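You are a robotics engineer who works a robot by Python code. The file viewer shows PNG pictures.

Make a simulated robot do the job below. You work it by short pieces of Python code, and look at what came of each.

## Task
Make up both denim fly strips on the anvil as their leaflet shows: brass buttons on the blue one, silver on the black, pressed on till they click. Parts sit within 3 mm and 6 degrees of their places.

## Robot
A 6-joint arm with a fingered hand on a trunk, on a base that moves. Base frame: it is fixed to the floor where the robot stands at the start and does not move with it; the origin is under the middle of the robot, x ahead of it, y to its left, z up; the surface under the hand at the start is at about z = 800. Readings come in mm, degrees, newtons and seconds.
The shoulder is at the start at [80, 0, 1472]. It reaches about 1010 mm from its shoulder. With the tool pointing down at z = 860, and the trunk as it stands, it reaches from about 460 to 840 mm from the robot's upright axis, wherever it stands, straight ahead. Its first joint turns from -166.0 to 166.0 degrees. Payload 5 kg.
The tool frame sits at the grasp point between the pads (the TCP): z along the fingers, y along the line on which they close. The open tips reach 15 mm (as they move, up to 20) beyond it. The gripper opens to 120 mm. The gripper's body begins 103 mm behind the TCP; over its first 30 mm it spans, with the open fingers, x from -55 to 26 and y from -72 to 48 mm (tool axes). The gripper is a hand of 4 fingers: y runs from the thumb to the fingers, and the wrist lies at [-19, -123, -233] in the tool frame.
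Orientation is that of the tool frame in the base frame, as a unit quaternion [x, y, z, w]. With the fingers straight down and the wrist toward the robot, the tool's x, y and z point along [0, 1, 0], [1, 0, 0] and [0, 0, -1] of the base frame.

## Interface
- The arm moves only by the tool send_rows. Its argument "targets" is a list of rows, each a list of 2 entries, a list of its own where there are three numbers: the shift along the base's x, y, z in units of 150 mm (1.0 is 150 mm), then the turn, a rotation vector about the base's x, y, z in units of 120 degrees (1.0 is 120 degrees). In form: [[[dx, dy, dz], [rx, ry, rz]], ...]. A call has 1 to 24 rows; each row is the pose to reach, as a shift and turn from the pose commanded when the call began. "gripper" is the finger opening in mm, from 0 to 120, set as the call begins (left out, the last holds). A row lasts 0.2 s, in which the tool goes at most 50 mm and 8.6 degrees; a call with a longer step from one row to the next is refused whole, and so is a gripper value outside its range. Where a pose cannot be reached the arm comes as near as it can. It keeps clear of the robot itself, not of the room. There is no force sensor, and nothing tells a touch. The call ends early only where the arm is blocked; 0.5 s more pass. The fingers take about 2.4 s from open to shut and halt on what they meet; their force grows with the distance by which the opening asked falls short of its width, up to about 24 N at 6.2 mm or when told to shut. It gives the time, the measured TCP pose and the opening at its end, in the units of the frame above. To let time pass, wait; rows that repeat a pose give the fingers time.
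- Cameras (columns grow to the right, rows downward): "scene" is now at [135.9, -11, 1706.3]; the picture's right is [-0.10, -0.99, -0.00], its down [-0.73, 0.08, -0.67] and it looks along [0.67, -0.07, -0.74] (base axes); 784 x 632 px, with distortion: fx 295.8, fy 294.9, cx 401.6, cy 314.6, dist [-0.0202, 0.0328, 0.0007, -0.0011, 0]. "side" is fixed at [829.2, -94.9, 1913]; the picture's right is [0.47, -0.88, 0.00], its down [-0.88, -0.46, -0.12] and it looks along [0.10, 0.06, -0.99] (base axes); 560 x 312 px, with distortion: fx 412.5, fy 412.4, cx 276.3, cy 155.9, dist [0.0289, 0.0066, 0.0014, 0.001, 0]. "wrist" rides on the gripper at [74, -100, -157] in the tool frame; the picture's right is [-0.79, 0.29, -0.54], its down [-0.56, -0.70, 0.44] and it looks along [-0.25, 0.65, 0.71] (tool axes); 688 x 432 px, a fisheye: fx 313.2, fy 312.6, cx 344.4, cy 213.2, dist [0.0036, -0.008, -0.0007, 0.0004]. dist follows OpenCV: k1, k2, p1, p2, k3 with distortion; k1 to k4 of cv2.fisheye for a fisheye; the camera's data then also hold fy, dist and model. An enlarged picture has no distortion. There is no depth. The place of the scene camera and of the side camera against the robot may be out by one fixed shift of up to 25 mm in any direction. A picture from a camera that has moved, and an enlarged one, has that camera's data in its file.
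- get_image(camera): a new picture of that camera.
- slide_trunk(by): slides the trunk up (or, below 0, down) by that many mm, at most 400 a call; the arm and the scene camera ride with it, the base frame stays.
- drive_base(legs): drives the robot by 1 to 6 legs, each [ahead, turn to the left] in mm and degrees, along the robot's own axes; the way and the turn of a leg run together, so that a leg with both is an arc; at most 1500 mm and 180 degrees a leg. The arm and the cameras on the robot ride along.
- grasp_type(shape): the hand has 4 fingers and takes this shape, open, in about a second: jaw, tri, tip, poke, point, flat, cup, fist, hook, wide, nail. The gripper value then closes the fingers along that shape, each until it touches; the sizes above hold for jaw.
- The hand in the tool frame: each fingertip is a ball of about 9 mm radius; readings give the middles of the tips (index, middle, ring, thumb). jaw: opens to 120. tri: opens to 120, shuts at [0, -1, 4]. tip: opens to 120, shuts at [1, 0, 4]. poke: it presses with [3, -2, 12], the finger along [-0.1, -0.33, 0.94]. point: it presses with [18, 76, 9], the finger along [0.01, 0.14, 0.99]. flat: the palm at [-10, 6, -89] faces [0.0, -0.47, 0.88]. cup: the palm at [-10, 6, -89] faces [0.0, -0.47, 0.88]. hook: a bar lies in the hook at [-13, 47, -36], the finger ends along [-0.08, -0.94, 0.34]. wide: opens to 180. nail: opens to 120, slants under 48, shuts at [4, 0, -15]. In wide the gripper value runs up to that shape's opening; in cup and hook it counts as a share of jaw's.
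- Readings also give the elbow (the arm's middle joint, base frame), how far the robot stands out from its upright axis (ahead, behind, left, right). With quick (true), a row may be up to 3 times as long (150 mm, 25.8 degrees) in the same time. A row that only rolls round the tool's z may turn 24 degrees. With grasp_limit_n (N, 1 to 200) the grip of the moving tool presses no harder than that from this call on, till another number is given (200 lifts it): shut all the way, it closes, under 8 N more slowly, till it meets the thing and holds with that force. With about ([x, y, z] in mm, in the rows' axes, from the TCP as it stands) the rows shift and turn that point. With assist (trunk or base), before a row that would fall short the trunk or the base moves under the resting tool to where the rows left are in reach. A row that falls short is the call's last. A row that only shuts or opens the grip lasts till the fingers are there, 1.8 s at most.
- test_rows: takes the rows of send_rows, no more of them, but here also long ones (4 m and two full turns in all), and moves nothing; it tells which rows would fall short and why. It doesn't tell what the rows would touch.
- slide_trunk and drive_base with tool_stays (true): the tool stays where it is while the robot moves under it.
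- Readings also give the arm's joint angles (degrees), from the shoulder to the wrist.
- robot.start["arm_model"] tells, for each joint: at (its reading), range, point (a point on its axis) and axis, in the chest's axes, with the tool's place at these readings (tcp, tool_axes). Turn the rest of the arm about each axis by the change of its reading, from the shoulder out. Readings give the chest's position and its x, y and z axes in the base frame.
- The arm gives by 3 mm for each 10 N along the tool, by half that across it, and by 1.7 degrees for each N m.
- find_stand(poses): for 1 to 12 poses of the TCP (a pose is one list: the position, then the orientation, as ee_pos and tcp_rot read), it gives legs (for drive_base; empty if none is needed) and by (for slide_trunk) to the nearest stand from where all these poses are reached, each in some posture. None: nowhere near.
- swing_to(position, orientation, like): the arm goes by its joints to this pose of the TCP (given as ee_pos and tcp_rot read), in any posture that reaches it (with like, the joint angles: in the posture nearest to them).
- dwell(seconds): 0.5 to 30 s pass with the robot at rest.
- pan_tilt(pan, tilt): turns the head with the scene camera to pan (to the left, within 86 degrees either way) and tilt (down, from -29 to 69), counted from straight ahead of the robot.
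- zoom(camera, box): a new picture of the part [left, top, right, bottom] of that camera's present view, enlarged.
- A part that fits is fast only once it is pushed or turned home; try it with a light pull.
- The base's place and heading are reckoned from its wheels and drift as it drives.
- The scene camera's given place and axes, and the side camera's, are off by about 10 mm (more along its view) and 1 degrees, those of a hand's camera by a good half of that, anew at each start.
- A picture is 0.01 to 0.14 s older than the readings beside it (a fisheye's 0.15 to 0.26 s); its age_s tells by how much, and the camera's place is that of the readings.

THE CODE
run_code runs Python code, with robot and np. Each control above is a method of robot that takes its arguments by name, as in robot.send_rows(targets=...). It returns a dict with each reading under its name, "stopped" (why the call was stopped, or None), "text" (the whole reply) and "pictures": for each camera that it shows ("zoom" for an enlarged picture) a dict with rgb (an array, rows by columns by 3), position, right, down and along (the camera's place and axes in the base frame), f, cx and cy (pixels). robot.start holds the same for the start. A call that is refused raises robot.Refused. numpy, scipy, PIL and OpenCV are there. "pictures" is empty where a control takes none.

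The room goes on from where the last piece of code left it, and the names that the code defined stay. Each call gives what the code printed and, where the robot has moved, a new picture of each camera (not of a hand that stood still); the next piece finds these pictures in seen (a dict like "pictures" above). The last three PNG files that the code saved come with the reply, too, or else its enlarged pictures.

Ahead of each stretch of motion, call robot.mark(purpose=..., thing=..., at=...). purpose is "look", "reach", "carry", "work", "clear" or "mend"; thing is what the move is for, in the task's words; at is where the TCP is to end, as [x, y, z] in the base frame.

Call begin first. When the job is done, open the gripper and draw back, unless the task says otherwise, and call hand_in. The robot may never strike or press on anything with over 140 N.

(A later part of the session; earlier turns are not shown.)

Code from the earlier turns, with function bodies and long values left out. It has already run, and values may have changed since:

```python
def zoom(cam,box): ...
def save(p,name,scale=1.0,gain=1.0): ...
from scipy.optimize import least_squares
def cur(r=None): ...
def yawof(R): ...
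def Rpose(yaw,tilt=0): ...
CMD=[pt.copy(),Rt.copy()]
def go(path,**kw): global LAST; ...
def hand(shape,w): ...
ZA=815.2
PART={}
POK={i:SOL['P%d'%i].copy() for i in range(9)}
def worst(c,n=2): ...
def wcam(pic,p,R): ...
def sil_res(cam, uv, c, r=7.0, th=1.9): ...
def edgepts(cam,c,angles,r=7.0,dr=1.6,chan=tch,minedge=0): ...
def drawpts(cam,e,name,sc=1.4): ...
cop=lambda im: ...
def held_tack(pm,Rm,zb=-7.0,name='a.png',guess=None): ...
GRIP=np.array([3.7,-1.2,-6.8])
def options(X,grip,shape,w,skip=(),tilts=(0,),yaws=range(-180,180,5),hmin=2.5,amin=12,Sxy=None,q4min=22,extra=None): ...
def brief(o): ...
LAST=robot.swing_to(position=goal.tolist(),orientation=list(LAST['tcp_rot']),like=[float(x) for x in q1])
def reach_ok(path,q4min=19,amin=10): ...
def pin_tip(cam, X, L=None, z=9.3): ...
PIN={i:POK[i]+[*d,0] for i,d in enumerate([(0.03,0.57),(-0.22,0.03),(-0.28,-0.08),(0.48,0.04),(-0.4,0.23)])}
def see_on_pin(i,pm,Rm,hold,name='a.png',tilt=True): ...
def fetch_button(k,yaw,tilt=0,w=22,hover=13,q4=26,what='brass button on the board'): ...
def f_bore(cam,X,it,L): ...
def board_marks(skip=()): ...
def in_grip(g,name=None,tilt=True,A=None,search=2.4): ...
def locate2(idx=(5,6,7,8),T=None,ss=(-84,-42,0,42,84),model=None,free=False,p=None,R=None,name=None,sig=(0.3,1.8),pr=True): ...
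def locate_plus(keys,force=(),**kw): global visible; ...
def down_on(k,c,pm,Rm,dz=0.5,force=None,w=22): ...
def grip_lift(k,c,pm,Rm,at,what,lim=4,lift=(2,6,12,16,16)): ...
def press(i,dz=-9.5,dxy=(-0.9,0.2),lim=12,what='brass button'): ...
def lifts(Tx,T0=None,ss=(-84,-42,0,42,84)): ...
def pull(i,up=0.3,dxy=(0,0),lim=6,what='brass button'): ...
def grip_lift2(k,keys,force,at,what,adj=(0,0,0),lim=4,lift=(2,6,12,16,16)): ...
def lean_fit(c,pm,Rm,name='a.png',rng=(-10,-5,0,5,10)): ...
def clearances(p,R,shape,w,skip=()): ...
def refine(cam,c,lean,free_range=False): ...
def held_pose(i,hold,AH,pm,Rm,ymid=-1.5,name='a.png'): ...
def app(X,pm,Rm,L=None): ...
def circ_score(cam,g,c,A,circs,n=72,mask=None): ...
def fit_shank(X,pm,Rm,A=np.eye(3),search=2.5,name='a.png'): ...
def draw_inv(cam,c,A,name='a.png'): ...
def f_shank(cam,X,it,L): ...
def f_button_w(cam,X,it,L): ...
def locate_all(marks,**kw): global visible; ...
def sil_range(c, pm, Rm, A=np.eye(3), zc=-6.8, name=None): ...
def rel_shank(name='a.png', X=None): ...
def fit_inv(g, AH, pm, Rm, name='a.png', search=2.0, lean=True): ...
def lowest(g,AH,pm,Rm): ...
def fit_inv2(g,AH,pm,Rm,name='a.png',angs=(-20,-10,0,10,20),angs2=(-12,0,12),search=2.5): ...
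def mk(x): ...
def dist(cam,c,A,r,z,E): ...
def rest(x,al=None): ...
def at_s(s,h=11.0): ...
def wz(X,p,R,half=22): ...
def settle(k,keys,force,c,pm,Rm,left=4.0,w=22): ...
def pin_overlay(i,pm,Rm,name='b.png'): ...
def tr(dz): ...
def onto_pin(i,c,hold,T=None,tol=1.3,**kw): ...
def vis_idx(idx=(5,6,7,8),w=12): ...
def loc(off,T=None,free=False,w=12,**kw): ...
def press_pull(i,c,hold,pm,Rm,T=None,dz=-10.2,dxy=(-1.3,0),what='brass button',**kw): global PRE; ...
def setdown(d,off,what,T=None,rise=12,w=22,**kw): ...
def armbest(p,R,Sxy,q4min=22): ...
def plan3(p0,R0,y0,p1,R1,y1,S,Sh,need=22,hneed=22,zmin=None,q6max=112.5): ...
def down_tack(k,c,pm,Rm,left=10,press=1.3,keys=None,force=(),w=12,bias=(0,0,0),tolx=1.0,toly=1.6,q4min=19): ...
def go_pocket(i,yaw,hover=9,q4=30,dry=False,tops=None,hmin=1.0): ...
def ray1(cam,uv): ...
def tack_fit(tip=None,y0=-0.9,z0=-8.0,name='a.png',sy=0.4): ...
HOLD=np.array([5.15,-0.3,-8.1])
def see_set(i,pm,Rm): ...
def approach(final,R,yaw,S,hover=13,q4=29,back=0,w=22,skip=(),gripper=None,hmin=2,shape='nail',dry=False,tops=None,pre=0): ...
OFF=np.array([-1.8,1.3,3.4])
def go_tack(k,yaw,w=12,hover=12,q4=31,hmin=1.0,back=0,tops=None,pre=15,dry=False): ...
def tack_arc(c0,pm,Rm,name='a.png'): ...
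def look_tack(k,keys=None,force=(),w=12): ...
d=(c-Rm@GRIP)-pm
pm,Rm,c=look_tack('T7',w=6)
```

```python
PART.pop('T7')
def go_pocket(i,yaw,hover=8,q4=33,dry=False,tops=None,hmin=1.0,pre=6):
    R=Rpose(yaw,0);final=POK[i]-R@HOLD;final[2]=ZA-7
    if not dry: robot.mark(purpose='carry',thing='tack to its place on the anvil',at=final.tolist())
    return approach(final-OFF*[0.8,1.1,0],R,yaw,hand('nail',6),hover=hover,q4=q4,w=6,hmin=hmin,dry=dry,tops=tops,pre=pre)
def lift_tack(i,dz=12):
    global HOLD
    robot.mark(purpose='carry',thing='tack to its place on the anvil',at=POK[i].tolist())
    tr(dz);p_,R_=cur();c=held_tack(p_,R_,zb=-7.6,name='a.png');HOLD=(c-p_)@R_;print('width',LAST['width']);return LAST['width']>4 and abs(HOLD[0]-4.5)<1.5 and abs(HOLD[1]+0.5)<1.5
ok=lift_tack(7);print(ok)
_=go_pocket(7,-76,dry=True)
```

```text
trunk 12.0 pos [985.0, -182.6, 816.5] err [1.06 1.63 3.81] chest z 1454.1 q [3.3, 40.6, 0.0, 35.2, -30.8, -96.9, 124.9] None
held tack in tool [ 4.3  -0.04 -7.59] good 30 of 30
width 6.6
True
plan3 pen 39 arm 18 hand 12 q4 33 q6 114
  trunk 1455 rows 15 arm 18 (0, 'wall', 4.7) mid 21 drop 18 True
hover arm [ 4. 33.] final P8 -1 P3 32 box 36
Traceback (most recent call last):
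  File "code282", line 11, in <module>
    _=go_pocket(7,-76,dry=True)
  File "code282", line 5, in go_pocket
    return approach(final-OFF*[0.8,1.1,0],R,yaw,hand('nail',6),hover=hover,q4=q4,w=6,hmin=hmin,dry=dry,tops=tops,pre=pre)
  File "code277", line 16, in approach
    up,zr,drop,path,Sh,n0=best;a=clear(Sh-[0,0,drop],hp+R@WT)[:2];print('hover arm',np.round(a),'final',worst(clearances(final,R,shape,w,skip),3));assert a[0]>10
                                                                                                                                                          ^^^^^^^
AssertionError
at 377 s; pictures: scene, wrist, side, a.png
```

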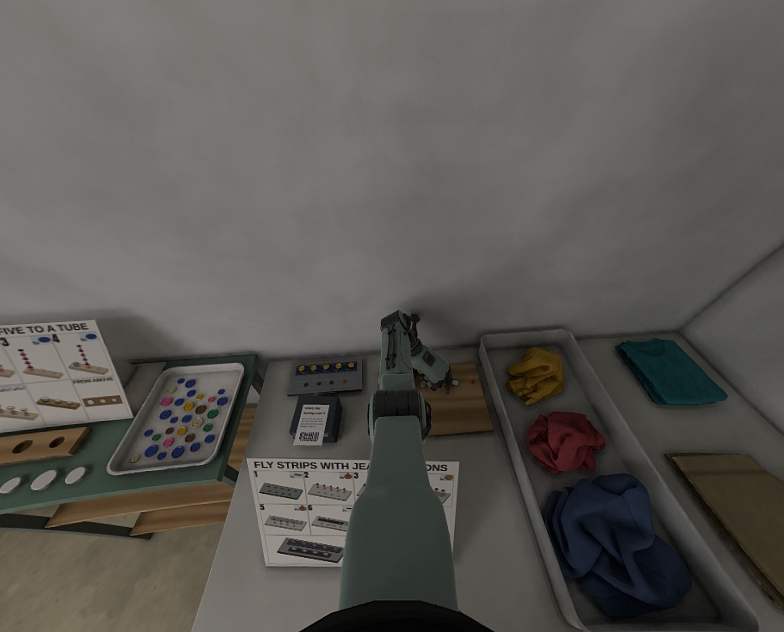

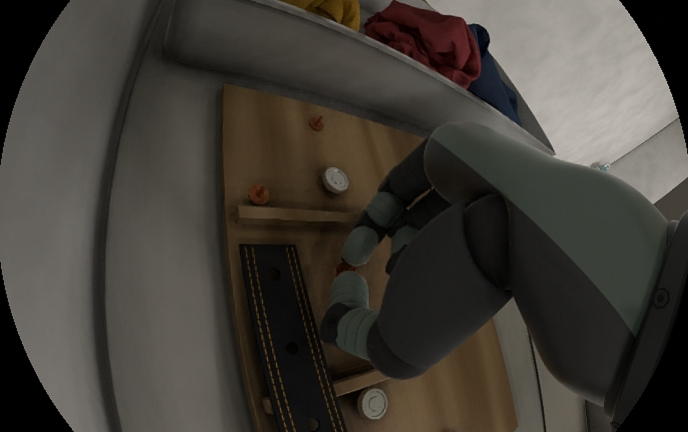

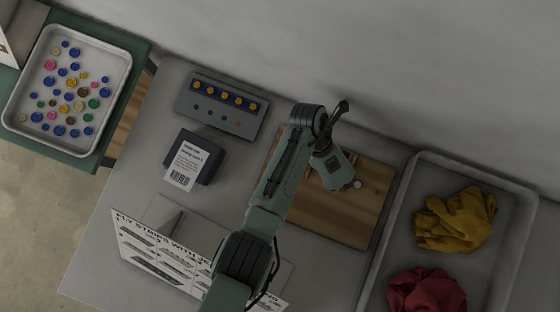

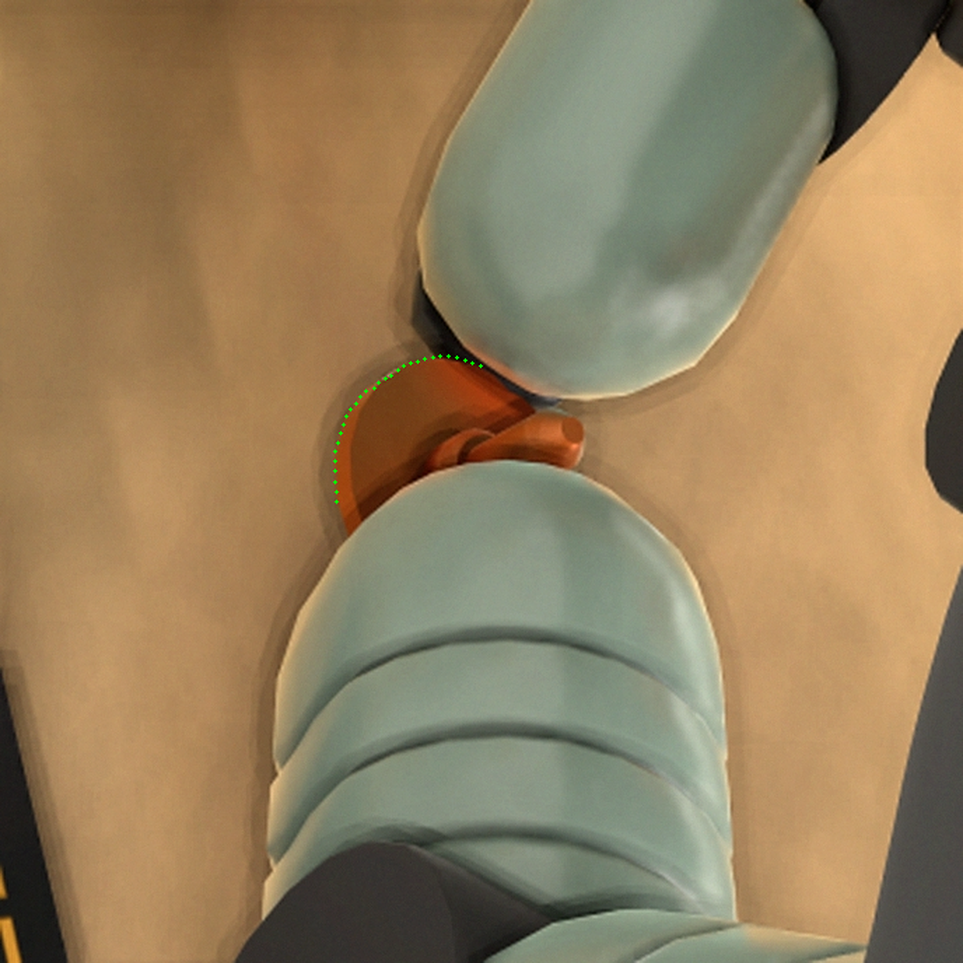

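```python
sv=dict(PIN)
for i in (5,6,7):
    for j in (5,6,7):
        if j!=i: PIN[j]=POK[j]
    print(i,brief(options(POK[i]+[0,0,-0.8],HOLD,'nail',14,yaws=list(range(-80,-20,4))+list(range(40,110,6)),hmin=1,q4min=24)))
    PIN.clear();PIN.update(sv)
```

```text
5 
   tilt 0: -52(P67 a15 z1452) -44(P612 a17 z1476) -40(P111 a13 z1484) -32(P18 a21 z1508) -28(P16 a20 z1516) -24(P15 a20 z1524) 40(P05 a34 z1558) 46(P06 a46 z1558) 52(P09 a42 z1548) 58(P69 a46 z1540) 64(P65 a52 z1532) 70(P62 a44 z1516)
6 
   tilt 0: -60(P72 a19 z1460) -56(P74 a12 z1468) -52(P77 a22 z1484) -48(P79 a17 z1492) -44(P712 a28 z1508) -40(P211 a25 z1516) -36(P29 a23 z1524) -32(P28 a23 z1532) -28(P26 a23 z1540) -24(P25 a25 z1548) 40(P15 a20 z1558) 46(P16 a30 z1558) 52(P19 a43 z1558) 58(P79 a43 z1548) 64(P75 a49 z1540) 70(P72 a58 z1532)
7 
   tilt 0: -60(P82 a32 z1492) -56(P84 a27 z1500) -52(P86 a23 z1508) -48(P89 a35 z1524) -44(P811 a32 z1532) -40(P312 a31 z1540) -36(P310 a30 z1548) -32(P38 a35 z1558) -28(P37 a24 z1558) -24(P35 a16 z1558) 46(P26 a21 z1558) 52(P29 a33 z1558) 58(P89 a50 z1558) 64(P86 a51 z1548) 70(P82 a62 z1540)
at 377 s; pictures: none, as the robot has not moved
```

```python
go_pocket(6,-60,q4=28)
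def over(i,zb=-7.6):
    pm,Rm,_=locate2(idx=[j for j in vis_idx(w=6) if j not in PIN and j!=i]);c=held_tack(pm,Rm,zb);print('tcp',pm,'tack - pocket',c-POK[i],'pose-cmd',pm-CMD[0]);return pm,Rm,c
pm,Rm,c=over(6)
```

```text
plan3 pen 1 arm 18 hand 13 q4 28 q6 112
  trunk 1466 rows 15 arm 18 (0, 'wall', 9.5) mid 22 drop 0 True
hover arm [21. 28.] final P2 22 P3 28 box 32
trunk 11.2 pos [983.0, -182.7, 828.6] err [-0.94  1.53  4.71] chest z 1465.0 q [3.3, 40.6, 0.0, 35.3, -30.8, -97.0, 124.9] None
(15, 18.3, [10, 17, 21, 22, 22, 22, 23, 27, 33, 40, 50, 61, 69, 72, 72], 32)
t 381.2 pos [961.  189.5 820.1] err [0.48 2.   3.9 ] rot err [ 0.06 -0.22 -0.23] width 6.6 stopped None chest z 1465.0 q [-32.5, 42.7, 0.0, 29.7, -36.7, -82.2, 109.1]
  tips [5.0, 12.8, -14.4] [2.2, -14.5, -16.1]
rims [5] dashes [34, 41, 33] corr [-0.03  0.25 -0.05 -1.1  -0.42  0.27] sd [0.16 0.09 0.15] strip change [ 0.    0.    0.02 -0.13 -0.1  -0.  ] med 0.11
held tack in tool [ 4.54 -0.08 -7.6 ] good 29 of 30
tcp [959.9  189.08 820.37] tack - pocket [ 1.02  0.28 12.74] pose-cmd [-0.62  1.58  4.17]
at 381 s; pictures: scene, wrist, side, a.png
```

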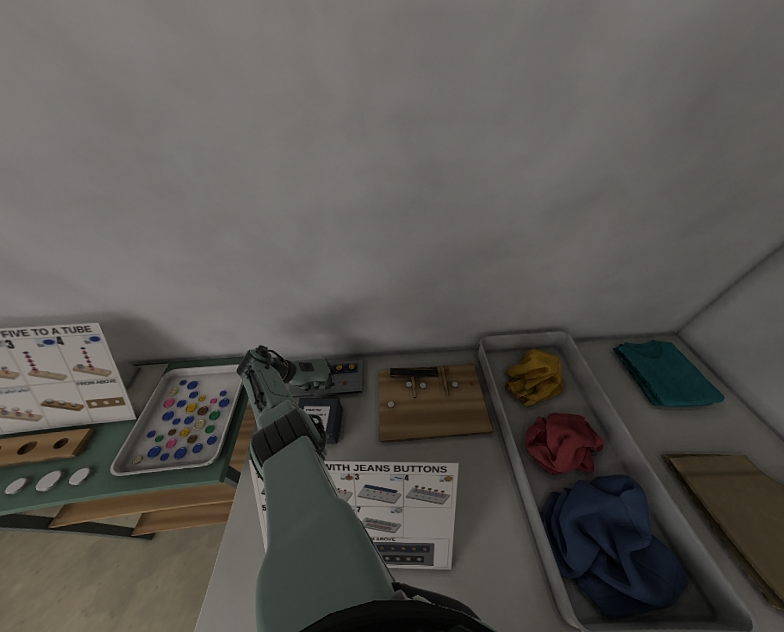

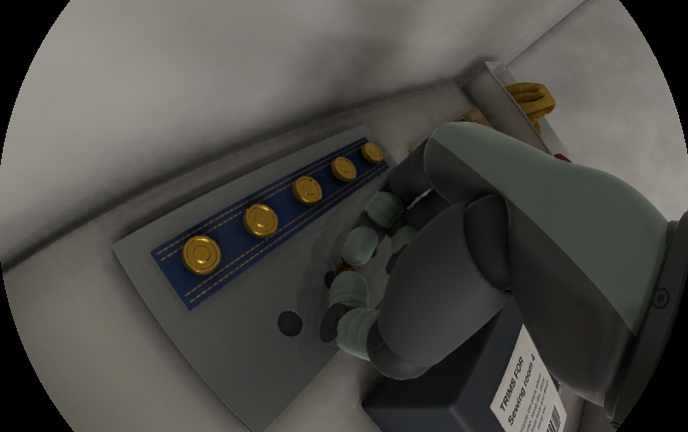

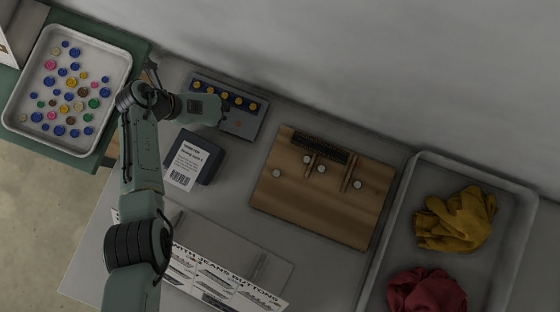

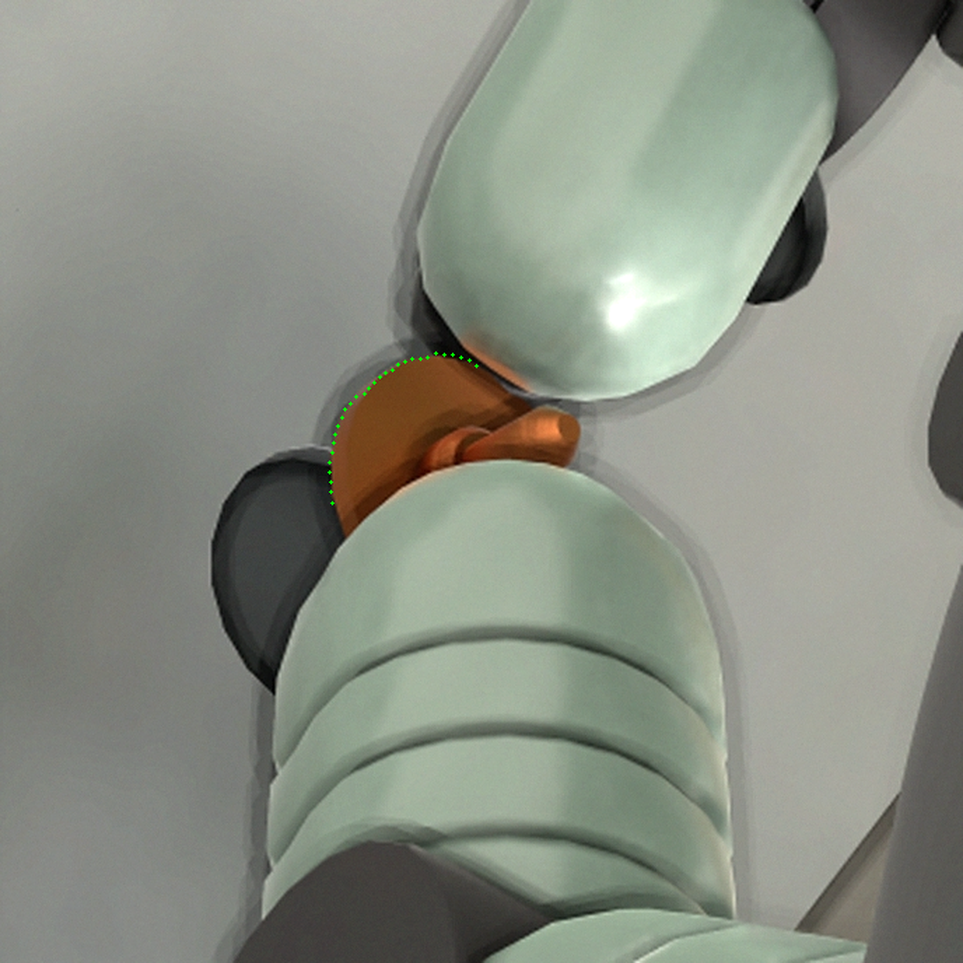

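```python
tr(-9);pm,Rm,c=over(6)
```

```text
trunk -9.0 pos [960.6, 188.8, 811.2] err [0.08 1.3  4.  ] chest z 1457.3 q [-32.5, 42.6, 0.0, 29.8, -36.7, -82.2, 109.2] None
rims [5] dashes [33, 40, 33] corr [ 0.07  0.23 -0.17 -0.02 -0.43  0.36] sd [0.18 0.09 0.14] strip change [ 0.    0.    0.08 -0.2  -0.12 -0.  ] med 0.11
held tack in tool [ 4.6  -0.08 -7.6 ] good 28 of 30
tcp [960.58 188.37 811.56] tack - pocket [ 1.76 -0.41  3.94] pose-cmd [0.06 0.87 4.36]
at 382 s; pictures: scene, wrist, side, a.png
```

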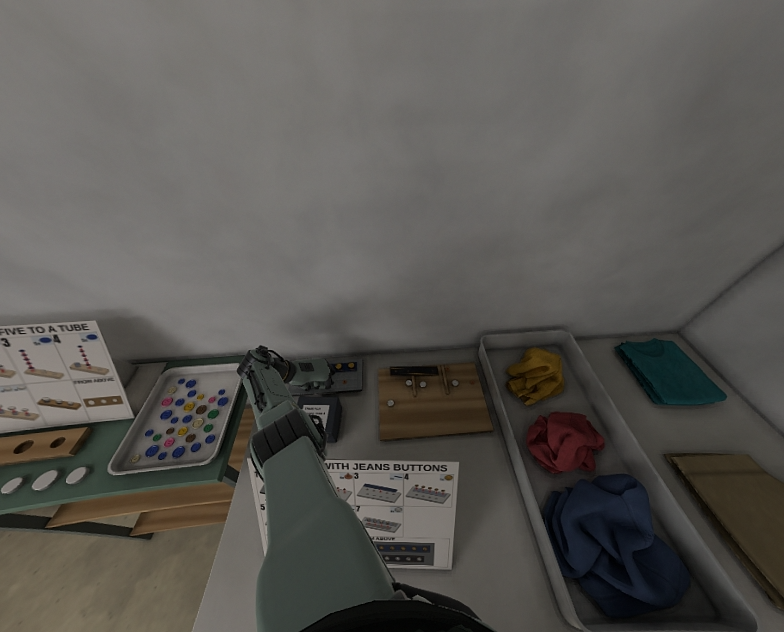

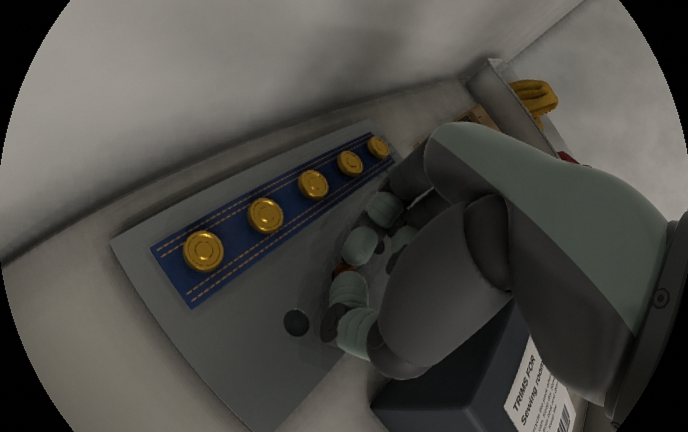

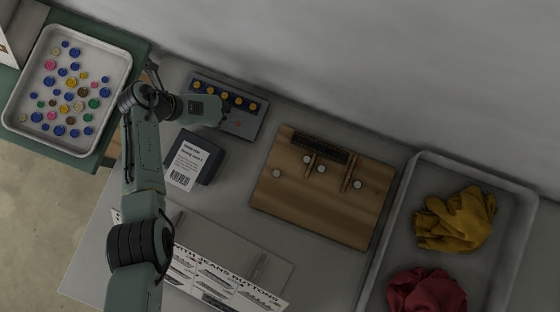

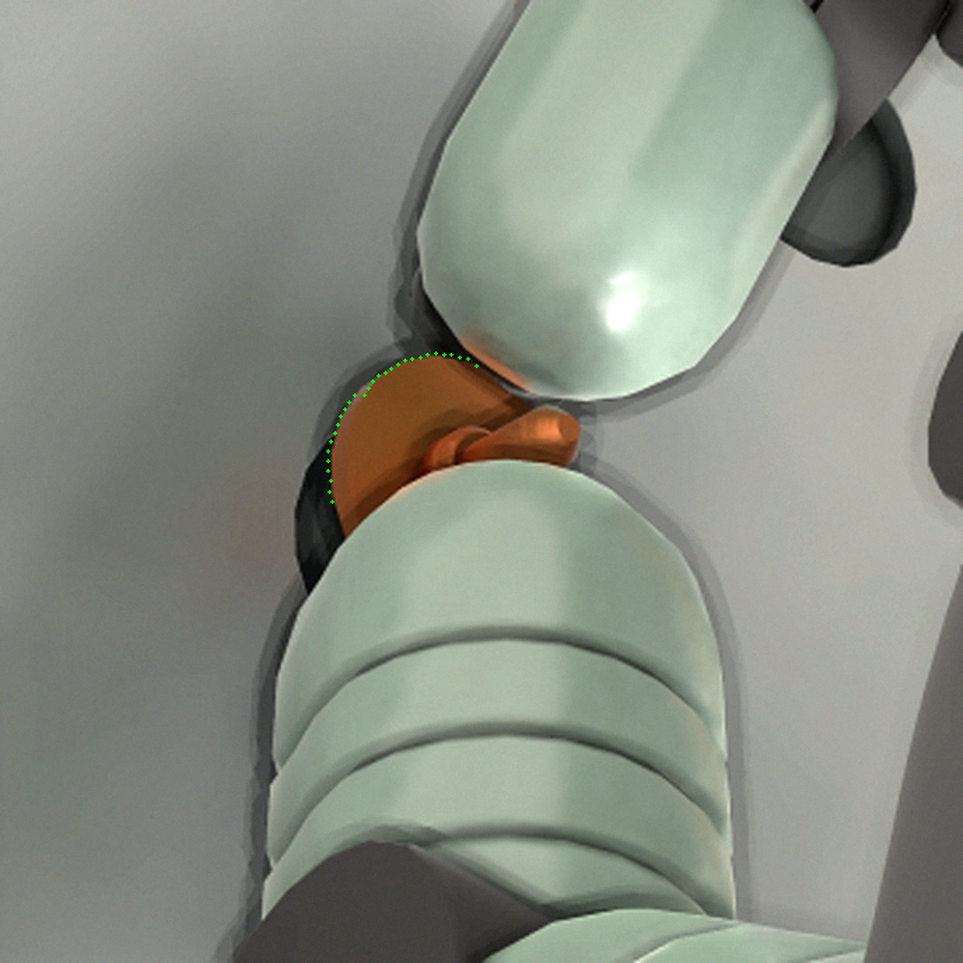

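```python
def fix(i,c,dz,gain=1.0):
    d=(POK[i]-c)*gain;d[2]=dz;path=[(CMD[0]+d*[a,a,b],CMD[1]) for a,b in ((0.9,0.5),(1,1),(1,1))];assert reach_ok(path);go(path)
fix(6,c,-2.3);pm,Rm,c=over(6)
```

```text
reach: arm 13 q4 27..27 True
t 382.8 pos [958.4 188.5 808.9] err [-0.36  0.59  4.  ] rot err [-0.08 -0.14 -0.23] width 6.6 stopped None chest z 1457.3 q [-32.6, 42.7, 0.0, 29.3, -36.7, -81.9, 109.5]
  tips [5.0, 12.8, -14.4] [2.2, -14.5, -16.1]
rims [5] dashes [33, 40, 32] corr [ 0.21  0.13 -0.13 -0.37 -0.27  0.4 ] sd [0.17 0.09 0.14] strip change [ 0.    0.    0.07 -0.18 -0.13 -0.  ] med 0.09
held tack in tool [ 4.65 -0.08 -7.6 ] good 28 of 30
tcp [958.03 188.23 809.3 ] tack - pocket [-0.75 -0.54  1.67] pose-cmd [-0.73  0.32  4.4 ]
at 383 s; pictures: scene, wrist, side, a.png
```

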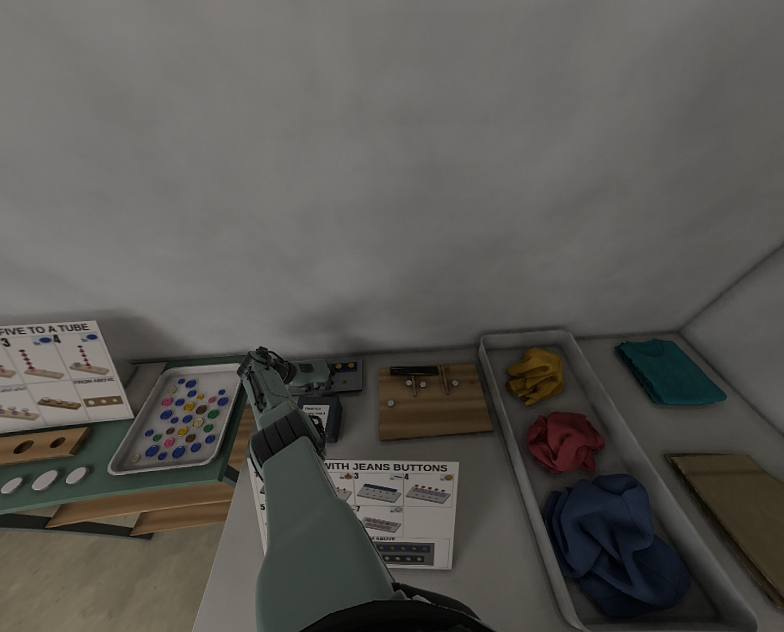

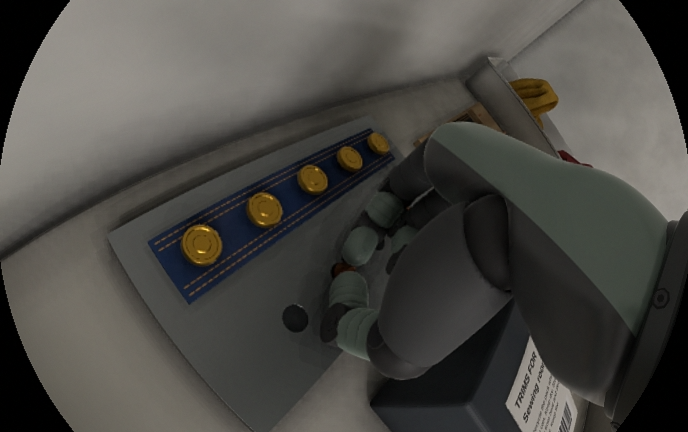

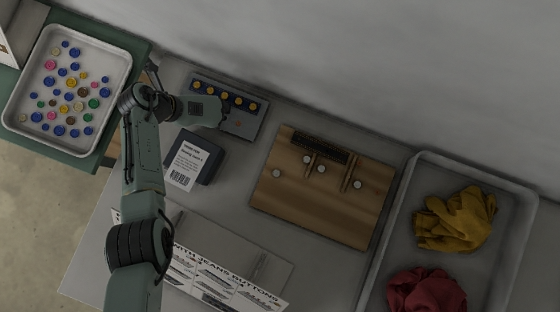

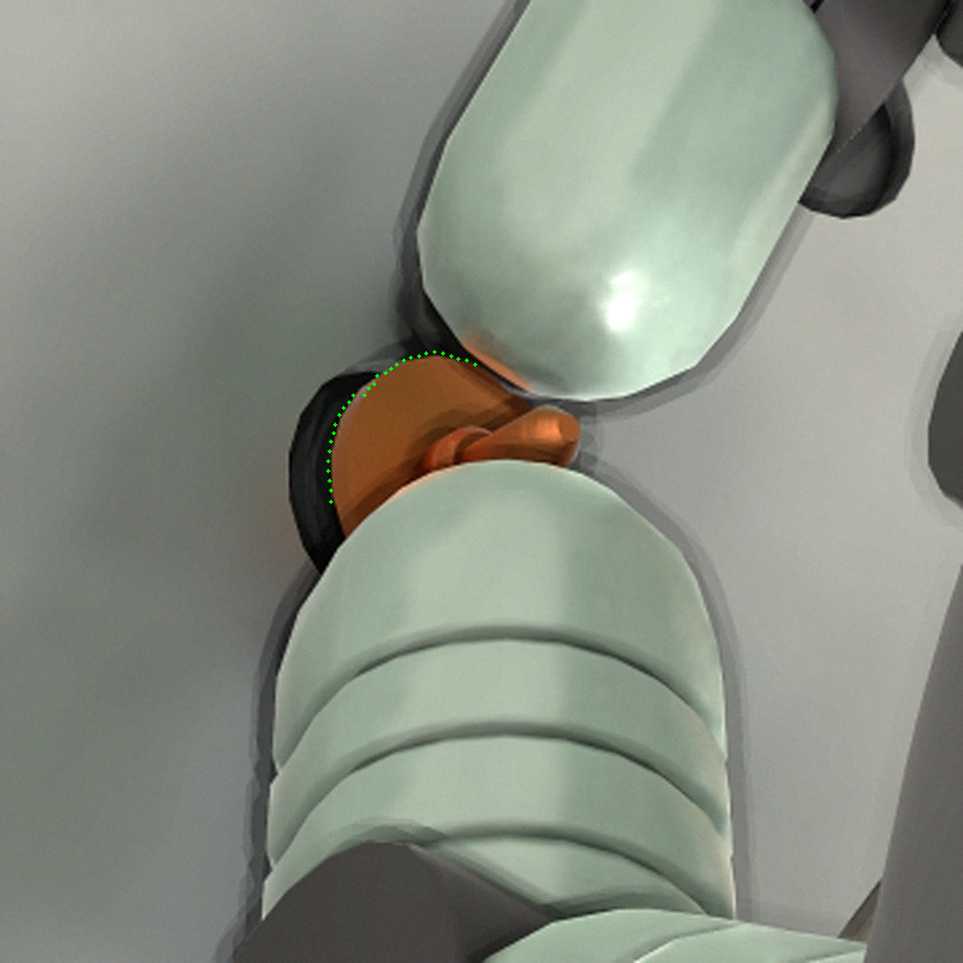

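```python
fix(6,c,-1.0,gain=0.8);pm,Rm,c=over(6)
```

```text
reach: arm 16 q4 25..26 True
t 383.5 pos [958.7 188.6 808.7] err [-0.66  0.26  4.8 ] rot err [-0.08 -0.14 -0.45] width 6.7 stopped None chest z 1457.3 q [-32.6, 42.9, 0.0, 28.8, -36.8, -81.7, 109.8]
  tips [4.6, 11.9, -14.3] [2.2, -14.5, -16.1]
rims [5] dashes [33, 40, 32] corr [ 0.22  0.13 -0.01 -0.33 -0.31  0.04] sd [0.16 0.09 0.14] strip change [ 0.    0.   -0.01 -0.09 -0.05 -0.  ] med 0.10
held tack in tool [ 4.64 -0.09 -7.6 ] good 28 of 30
tcp [958.37 188.29 808.74] tack - pocket [-0.42 -0.47  1.12] pose-cmd [-0.99 -0.04  4.84]
at 384 s; pictures: scene, wrist, side, a.png
```

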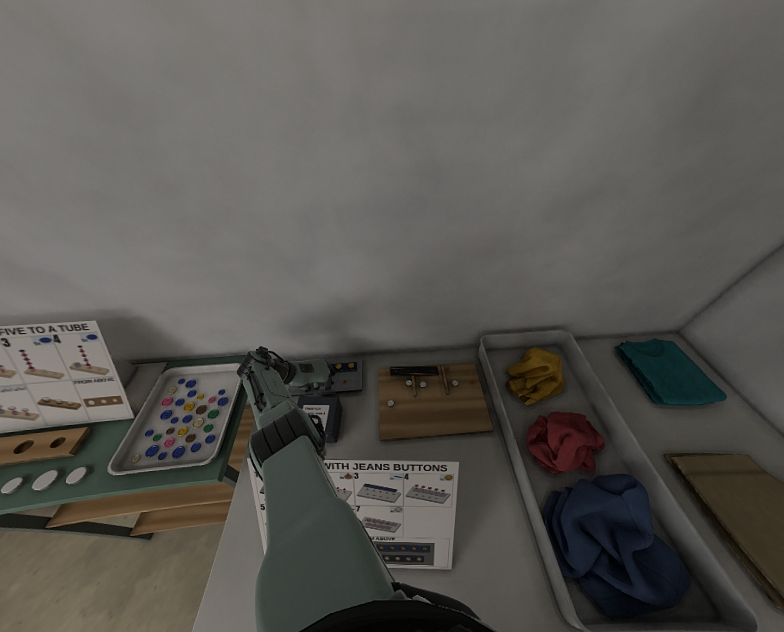

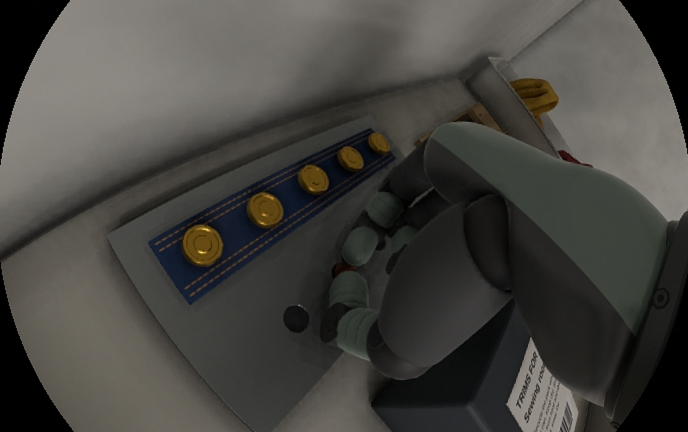

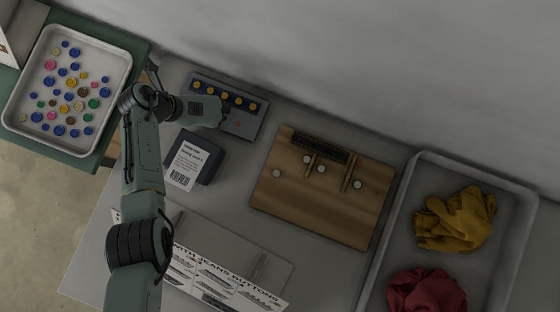

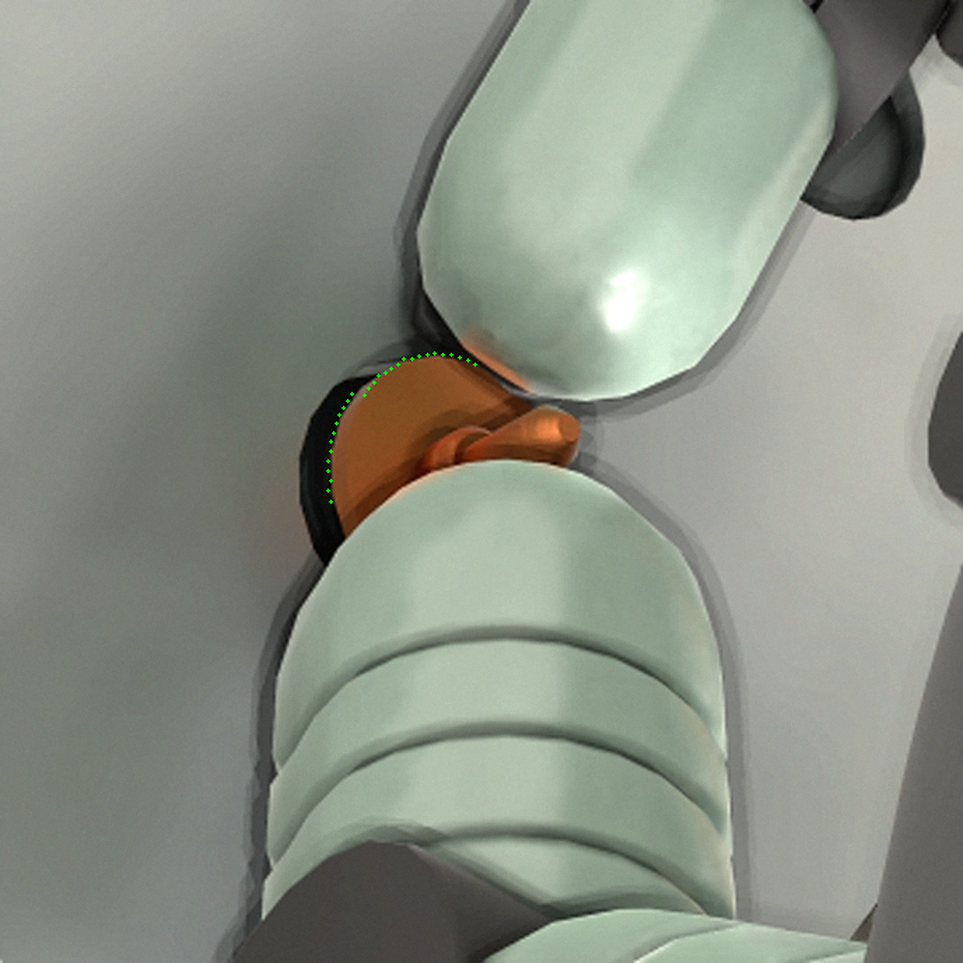

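```python
fix(6,c+[0,-0.1,0],-0.7,gain=1.0);pm,Rm,c=over(6)
```

```text
reach: arm 19 q4 24..24 True
t 384.4 pos [959.3 190.3 808.6] err [-0.48  1.39  5.4 ] rot err [ 0.03 -0.11 -0.34] width 6.8 stopped None chest z 1457.3 q [-32.6, 43.8, 0.0, 26.9, -36.9, -80.9, 110.4]
  tips [4.5, 12.2, -14.9] [2.2, -14.5, -16.1]
rims [5] dashes [33, 40, 33] corr [ 0.01  0.1  -0.11  0.04 -0.61 -0.61] sd [0.16 0.09 0.14] strip change [-0.    0.    0.06 -0.12 -0.1  -0.  ] med 0.12
held tack in tool [ 4.49 -0.1  -7.6 ] good 29 of 30
tcp [959.34 189.69 807.99] tack - pocket [0.41 0.88 0.37] pose-cmd [-0.44  0.78  4.79]
at 384 s; pictures: scene, wrist, side, a.png
```

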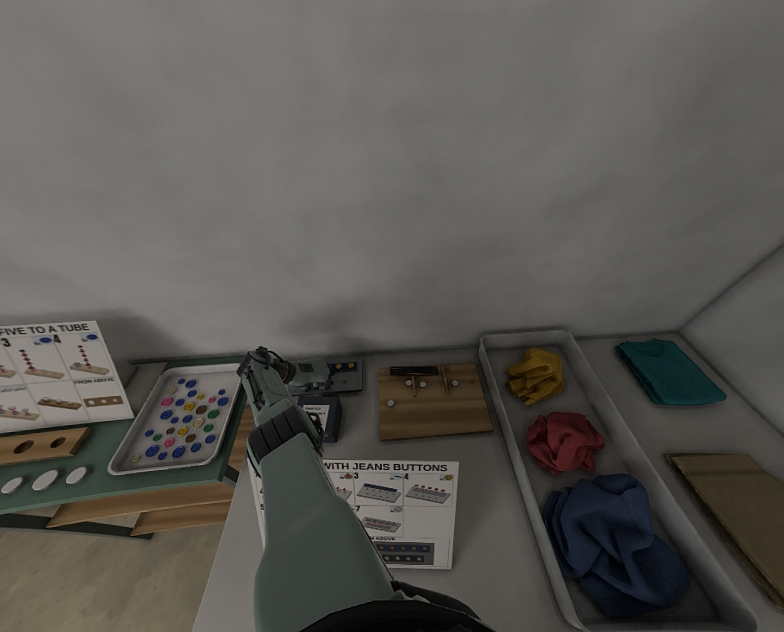

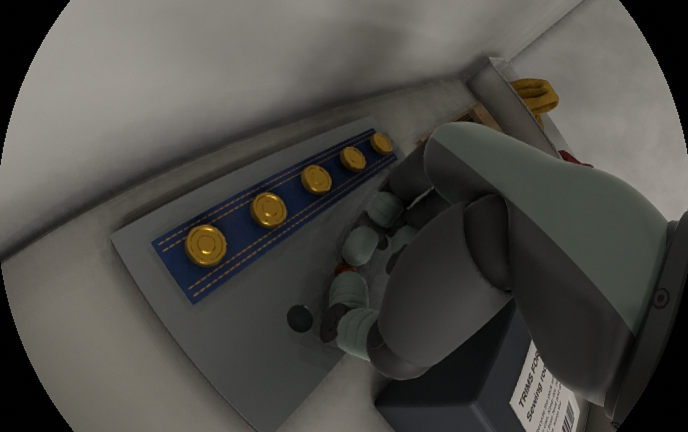

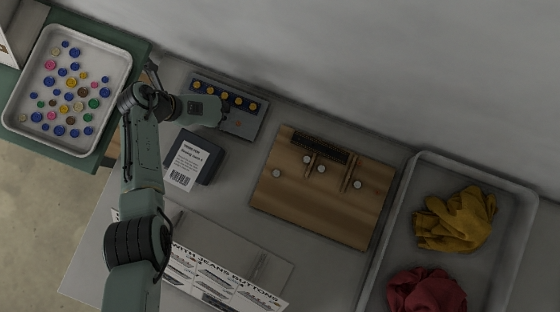

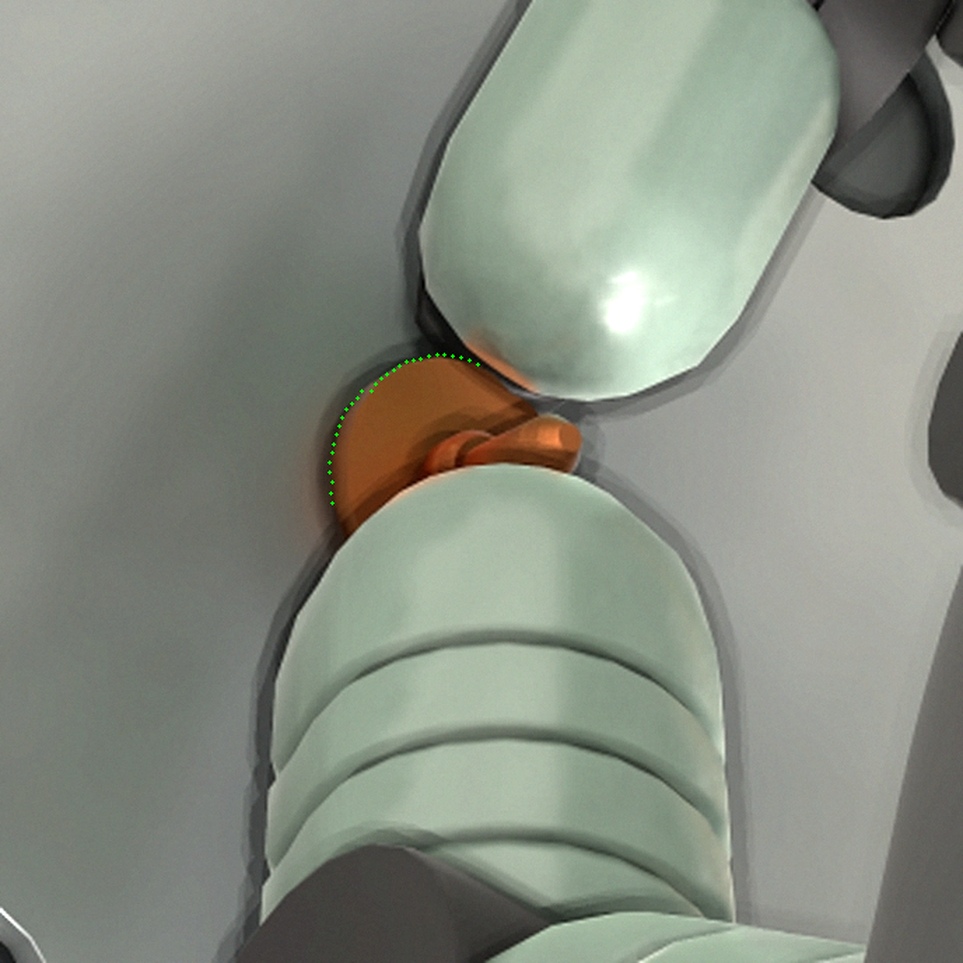

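```python
fix(6,c,0.1,gain=0.6);pm,Rm,c=over(6,zb=-7.4)
```

```text
reach: arm 20 q4 24..24 True
t 385.1 pos [959.4 190.  808.5] err [-0.13  1.62  5.2 ] rot err [ 0.03 -0.11 -0.34] width 6.8 stopped None chest z 1457.3 q [-32.6, 43.5, 0.0, 27.5, -36.9, -81.0, 110.2]
  tips [4.5, 12.2, -14.9] [2.2, -14.5, -16.1]
rims [5] dashes [33, 40, 33] corr [ 0.08  0.05 -0.09  0.02 -0.6  -0.61] sd [0.16 0.09 0.14] strip change [ 0.    0.    0.04 -0.12 -0.09 -0.  ] med 0.14
held tack in tool [ 4.46 -0.06 -7.4 ] good 30 of 30
tcp [959.42 189.4  807.89] tack - pocket [0.47 0.53 0.07] pose-cmd [-0.11  1.02  4.59]
at 385 s; pictures: scene, wrist, side, a.png
```

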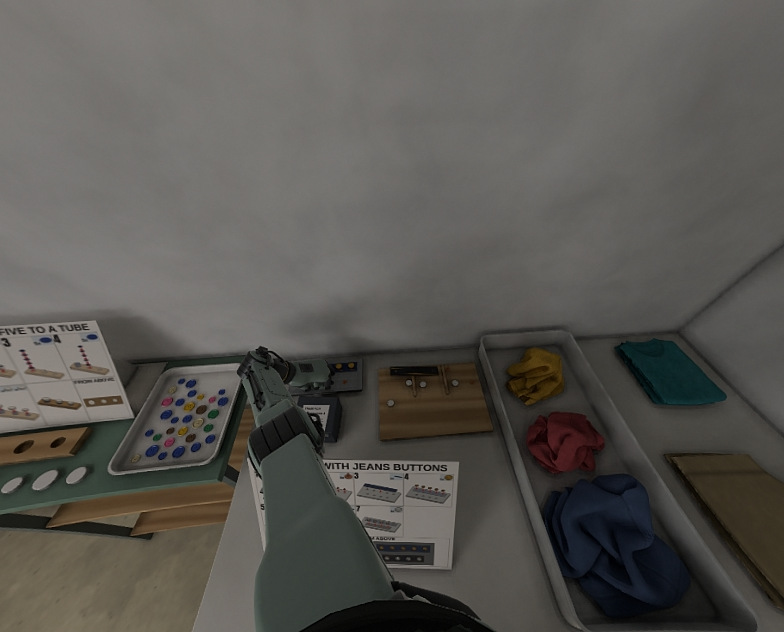

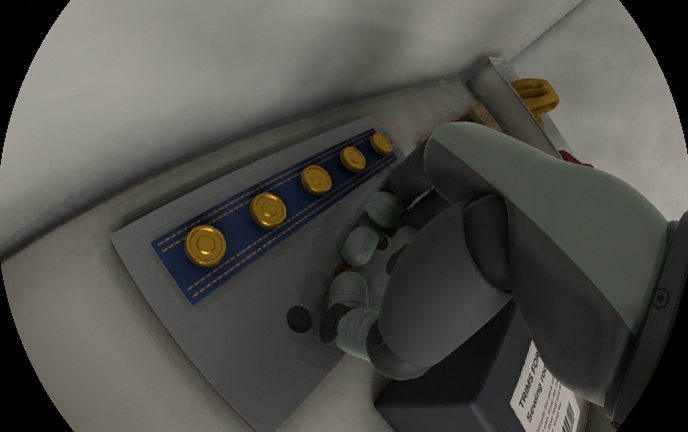

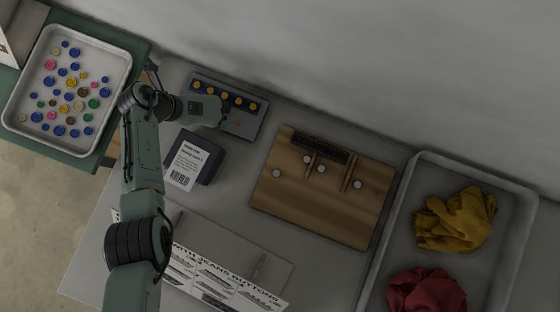

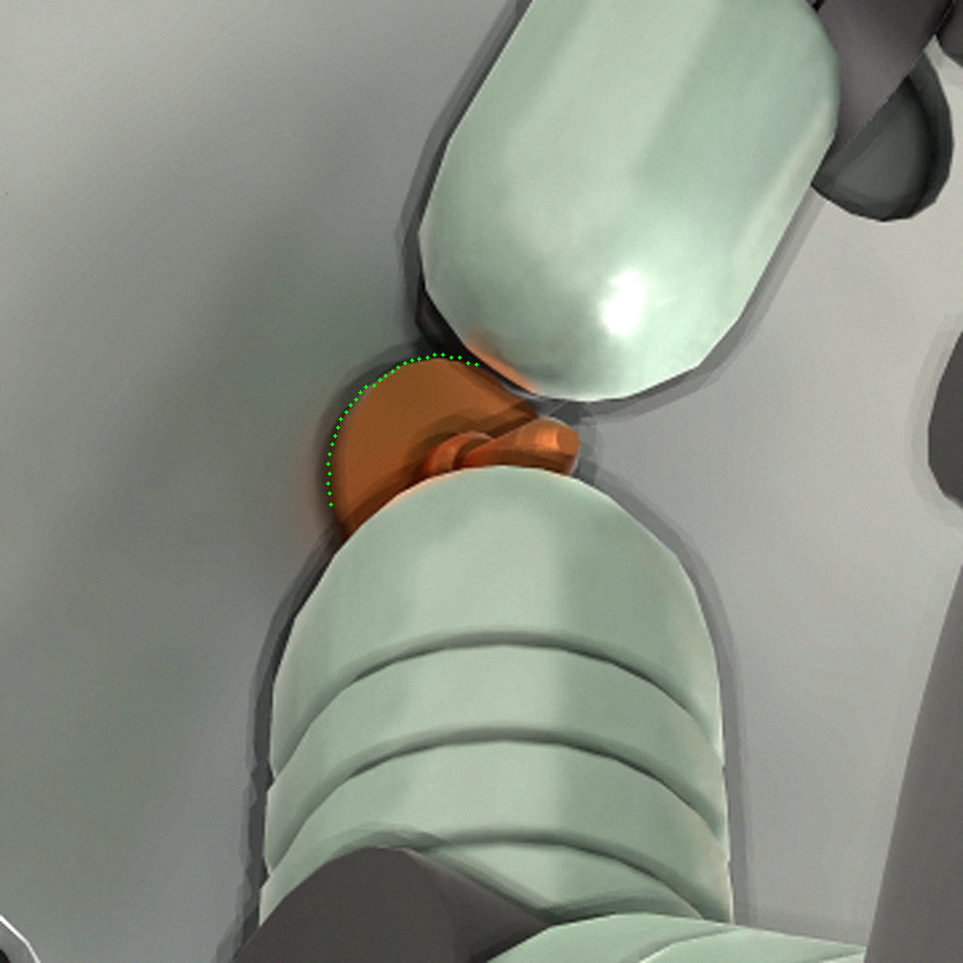

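```python
robot.mark(purpose='clear',thing='tack in its place',at=(CMD[0]+[0,0,30]).tolist())
go([(CMD[0]+[-0.25,-0.25,0],CMD[1])]*2,gripper=14)
pm,Rm,_=locate2(idx=[5]);c=see_set(6,pm,Rm)
```

```text
t 386.5 pos [959.  190.5 808.8] err [-0.28  2.37  5.5 ] rot err [ 0.03 -0.11 -0.34] width 13.4 stopped None chest z 1457.3 q [-32.7, 43.2, 0.0, 28.2, -36.8, -81.4, 110.0]
  tips [4.4, 17.1, -15.1] [3.1, -16.6, -15.7]
rims [5] dashes [33, 39, 33] corr [ 0.02  0.16 -0.1  -0.59 -1.09 -0.84] sd [0.16 0.09 0.14] strip change [-0.    0.    0.06 -0.12 -0.1   0.  ] med 0.13
pin tip - pocket [-0.28  0.44  0.  ] 0.8310991297242055
at 387 s; pictures: scene, wrist, side, a.png
```

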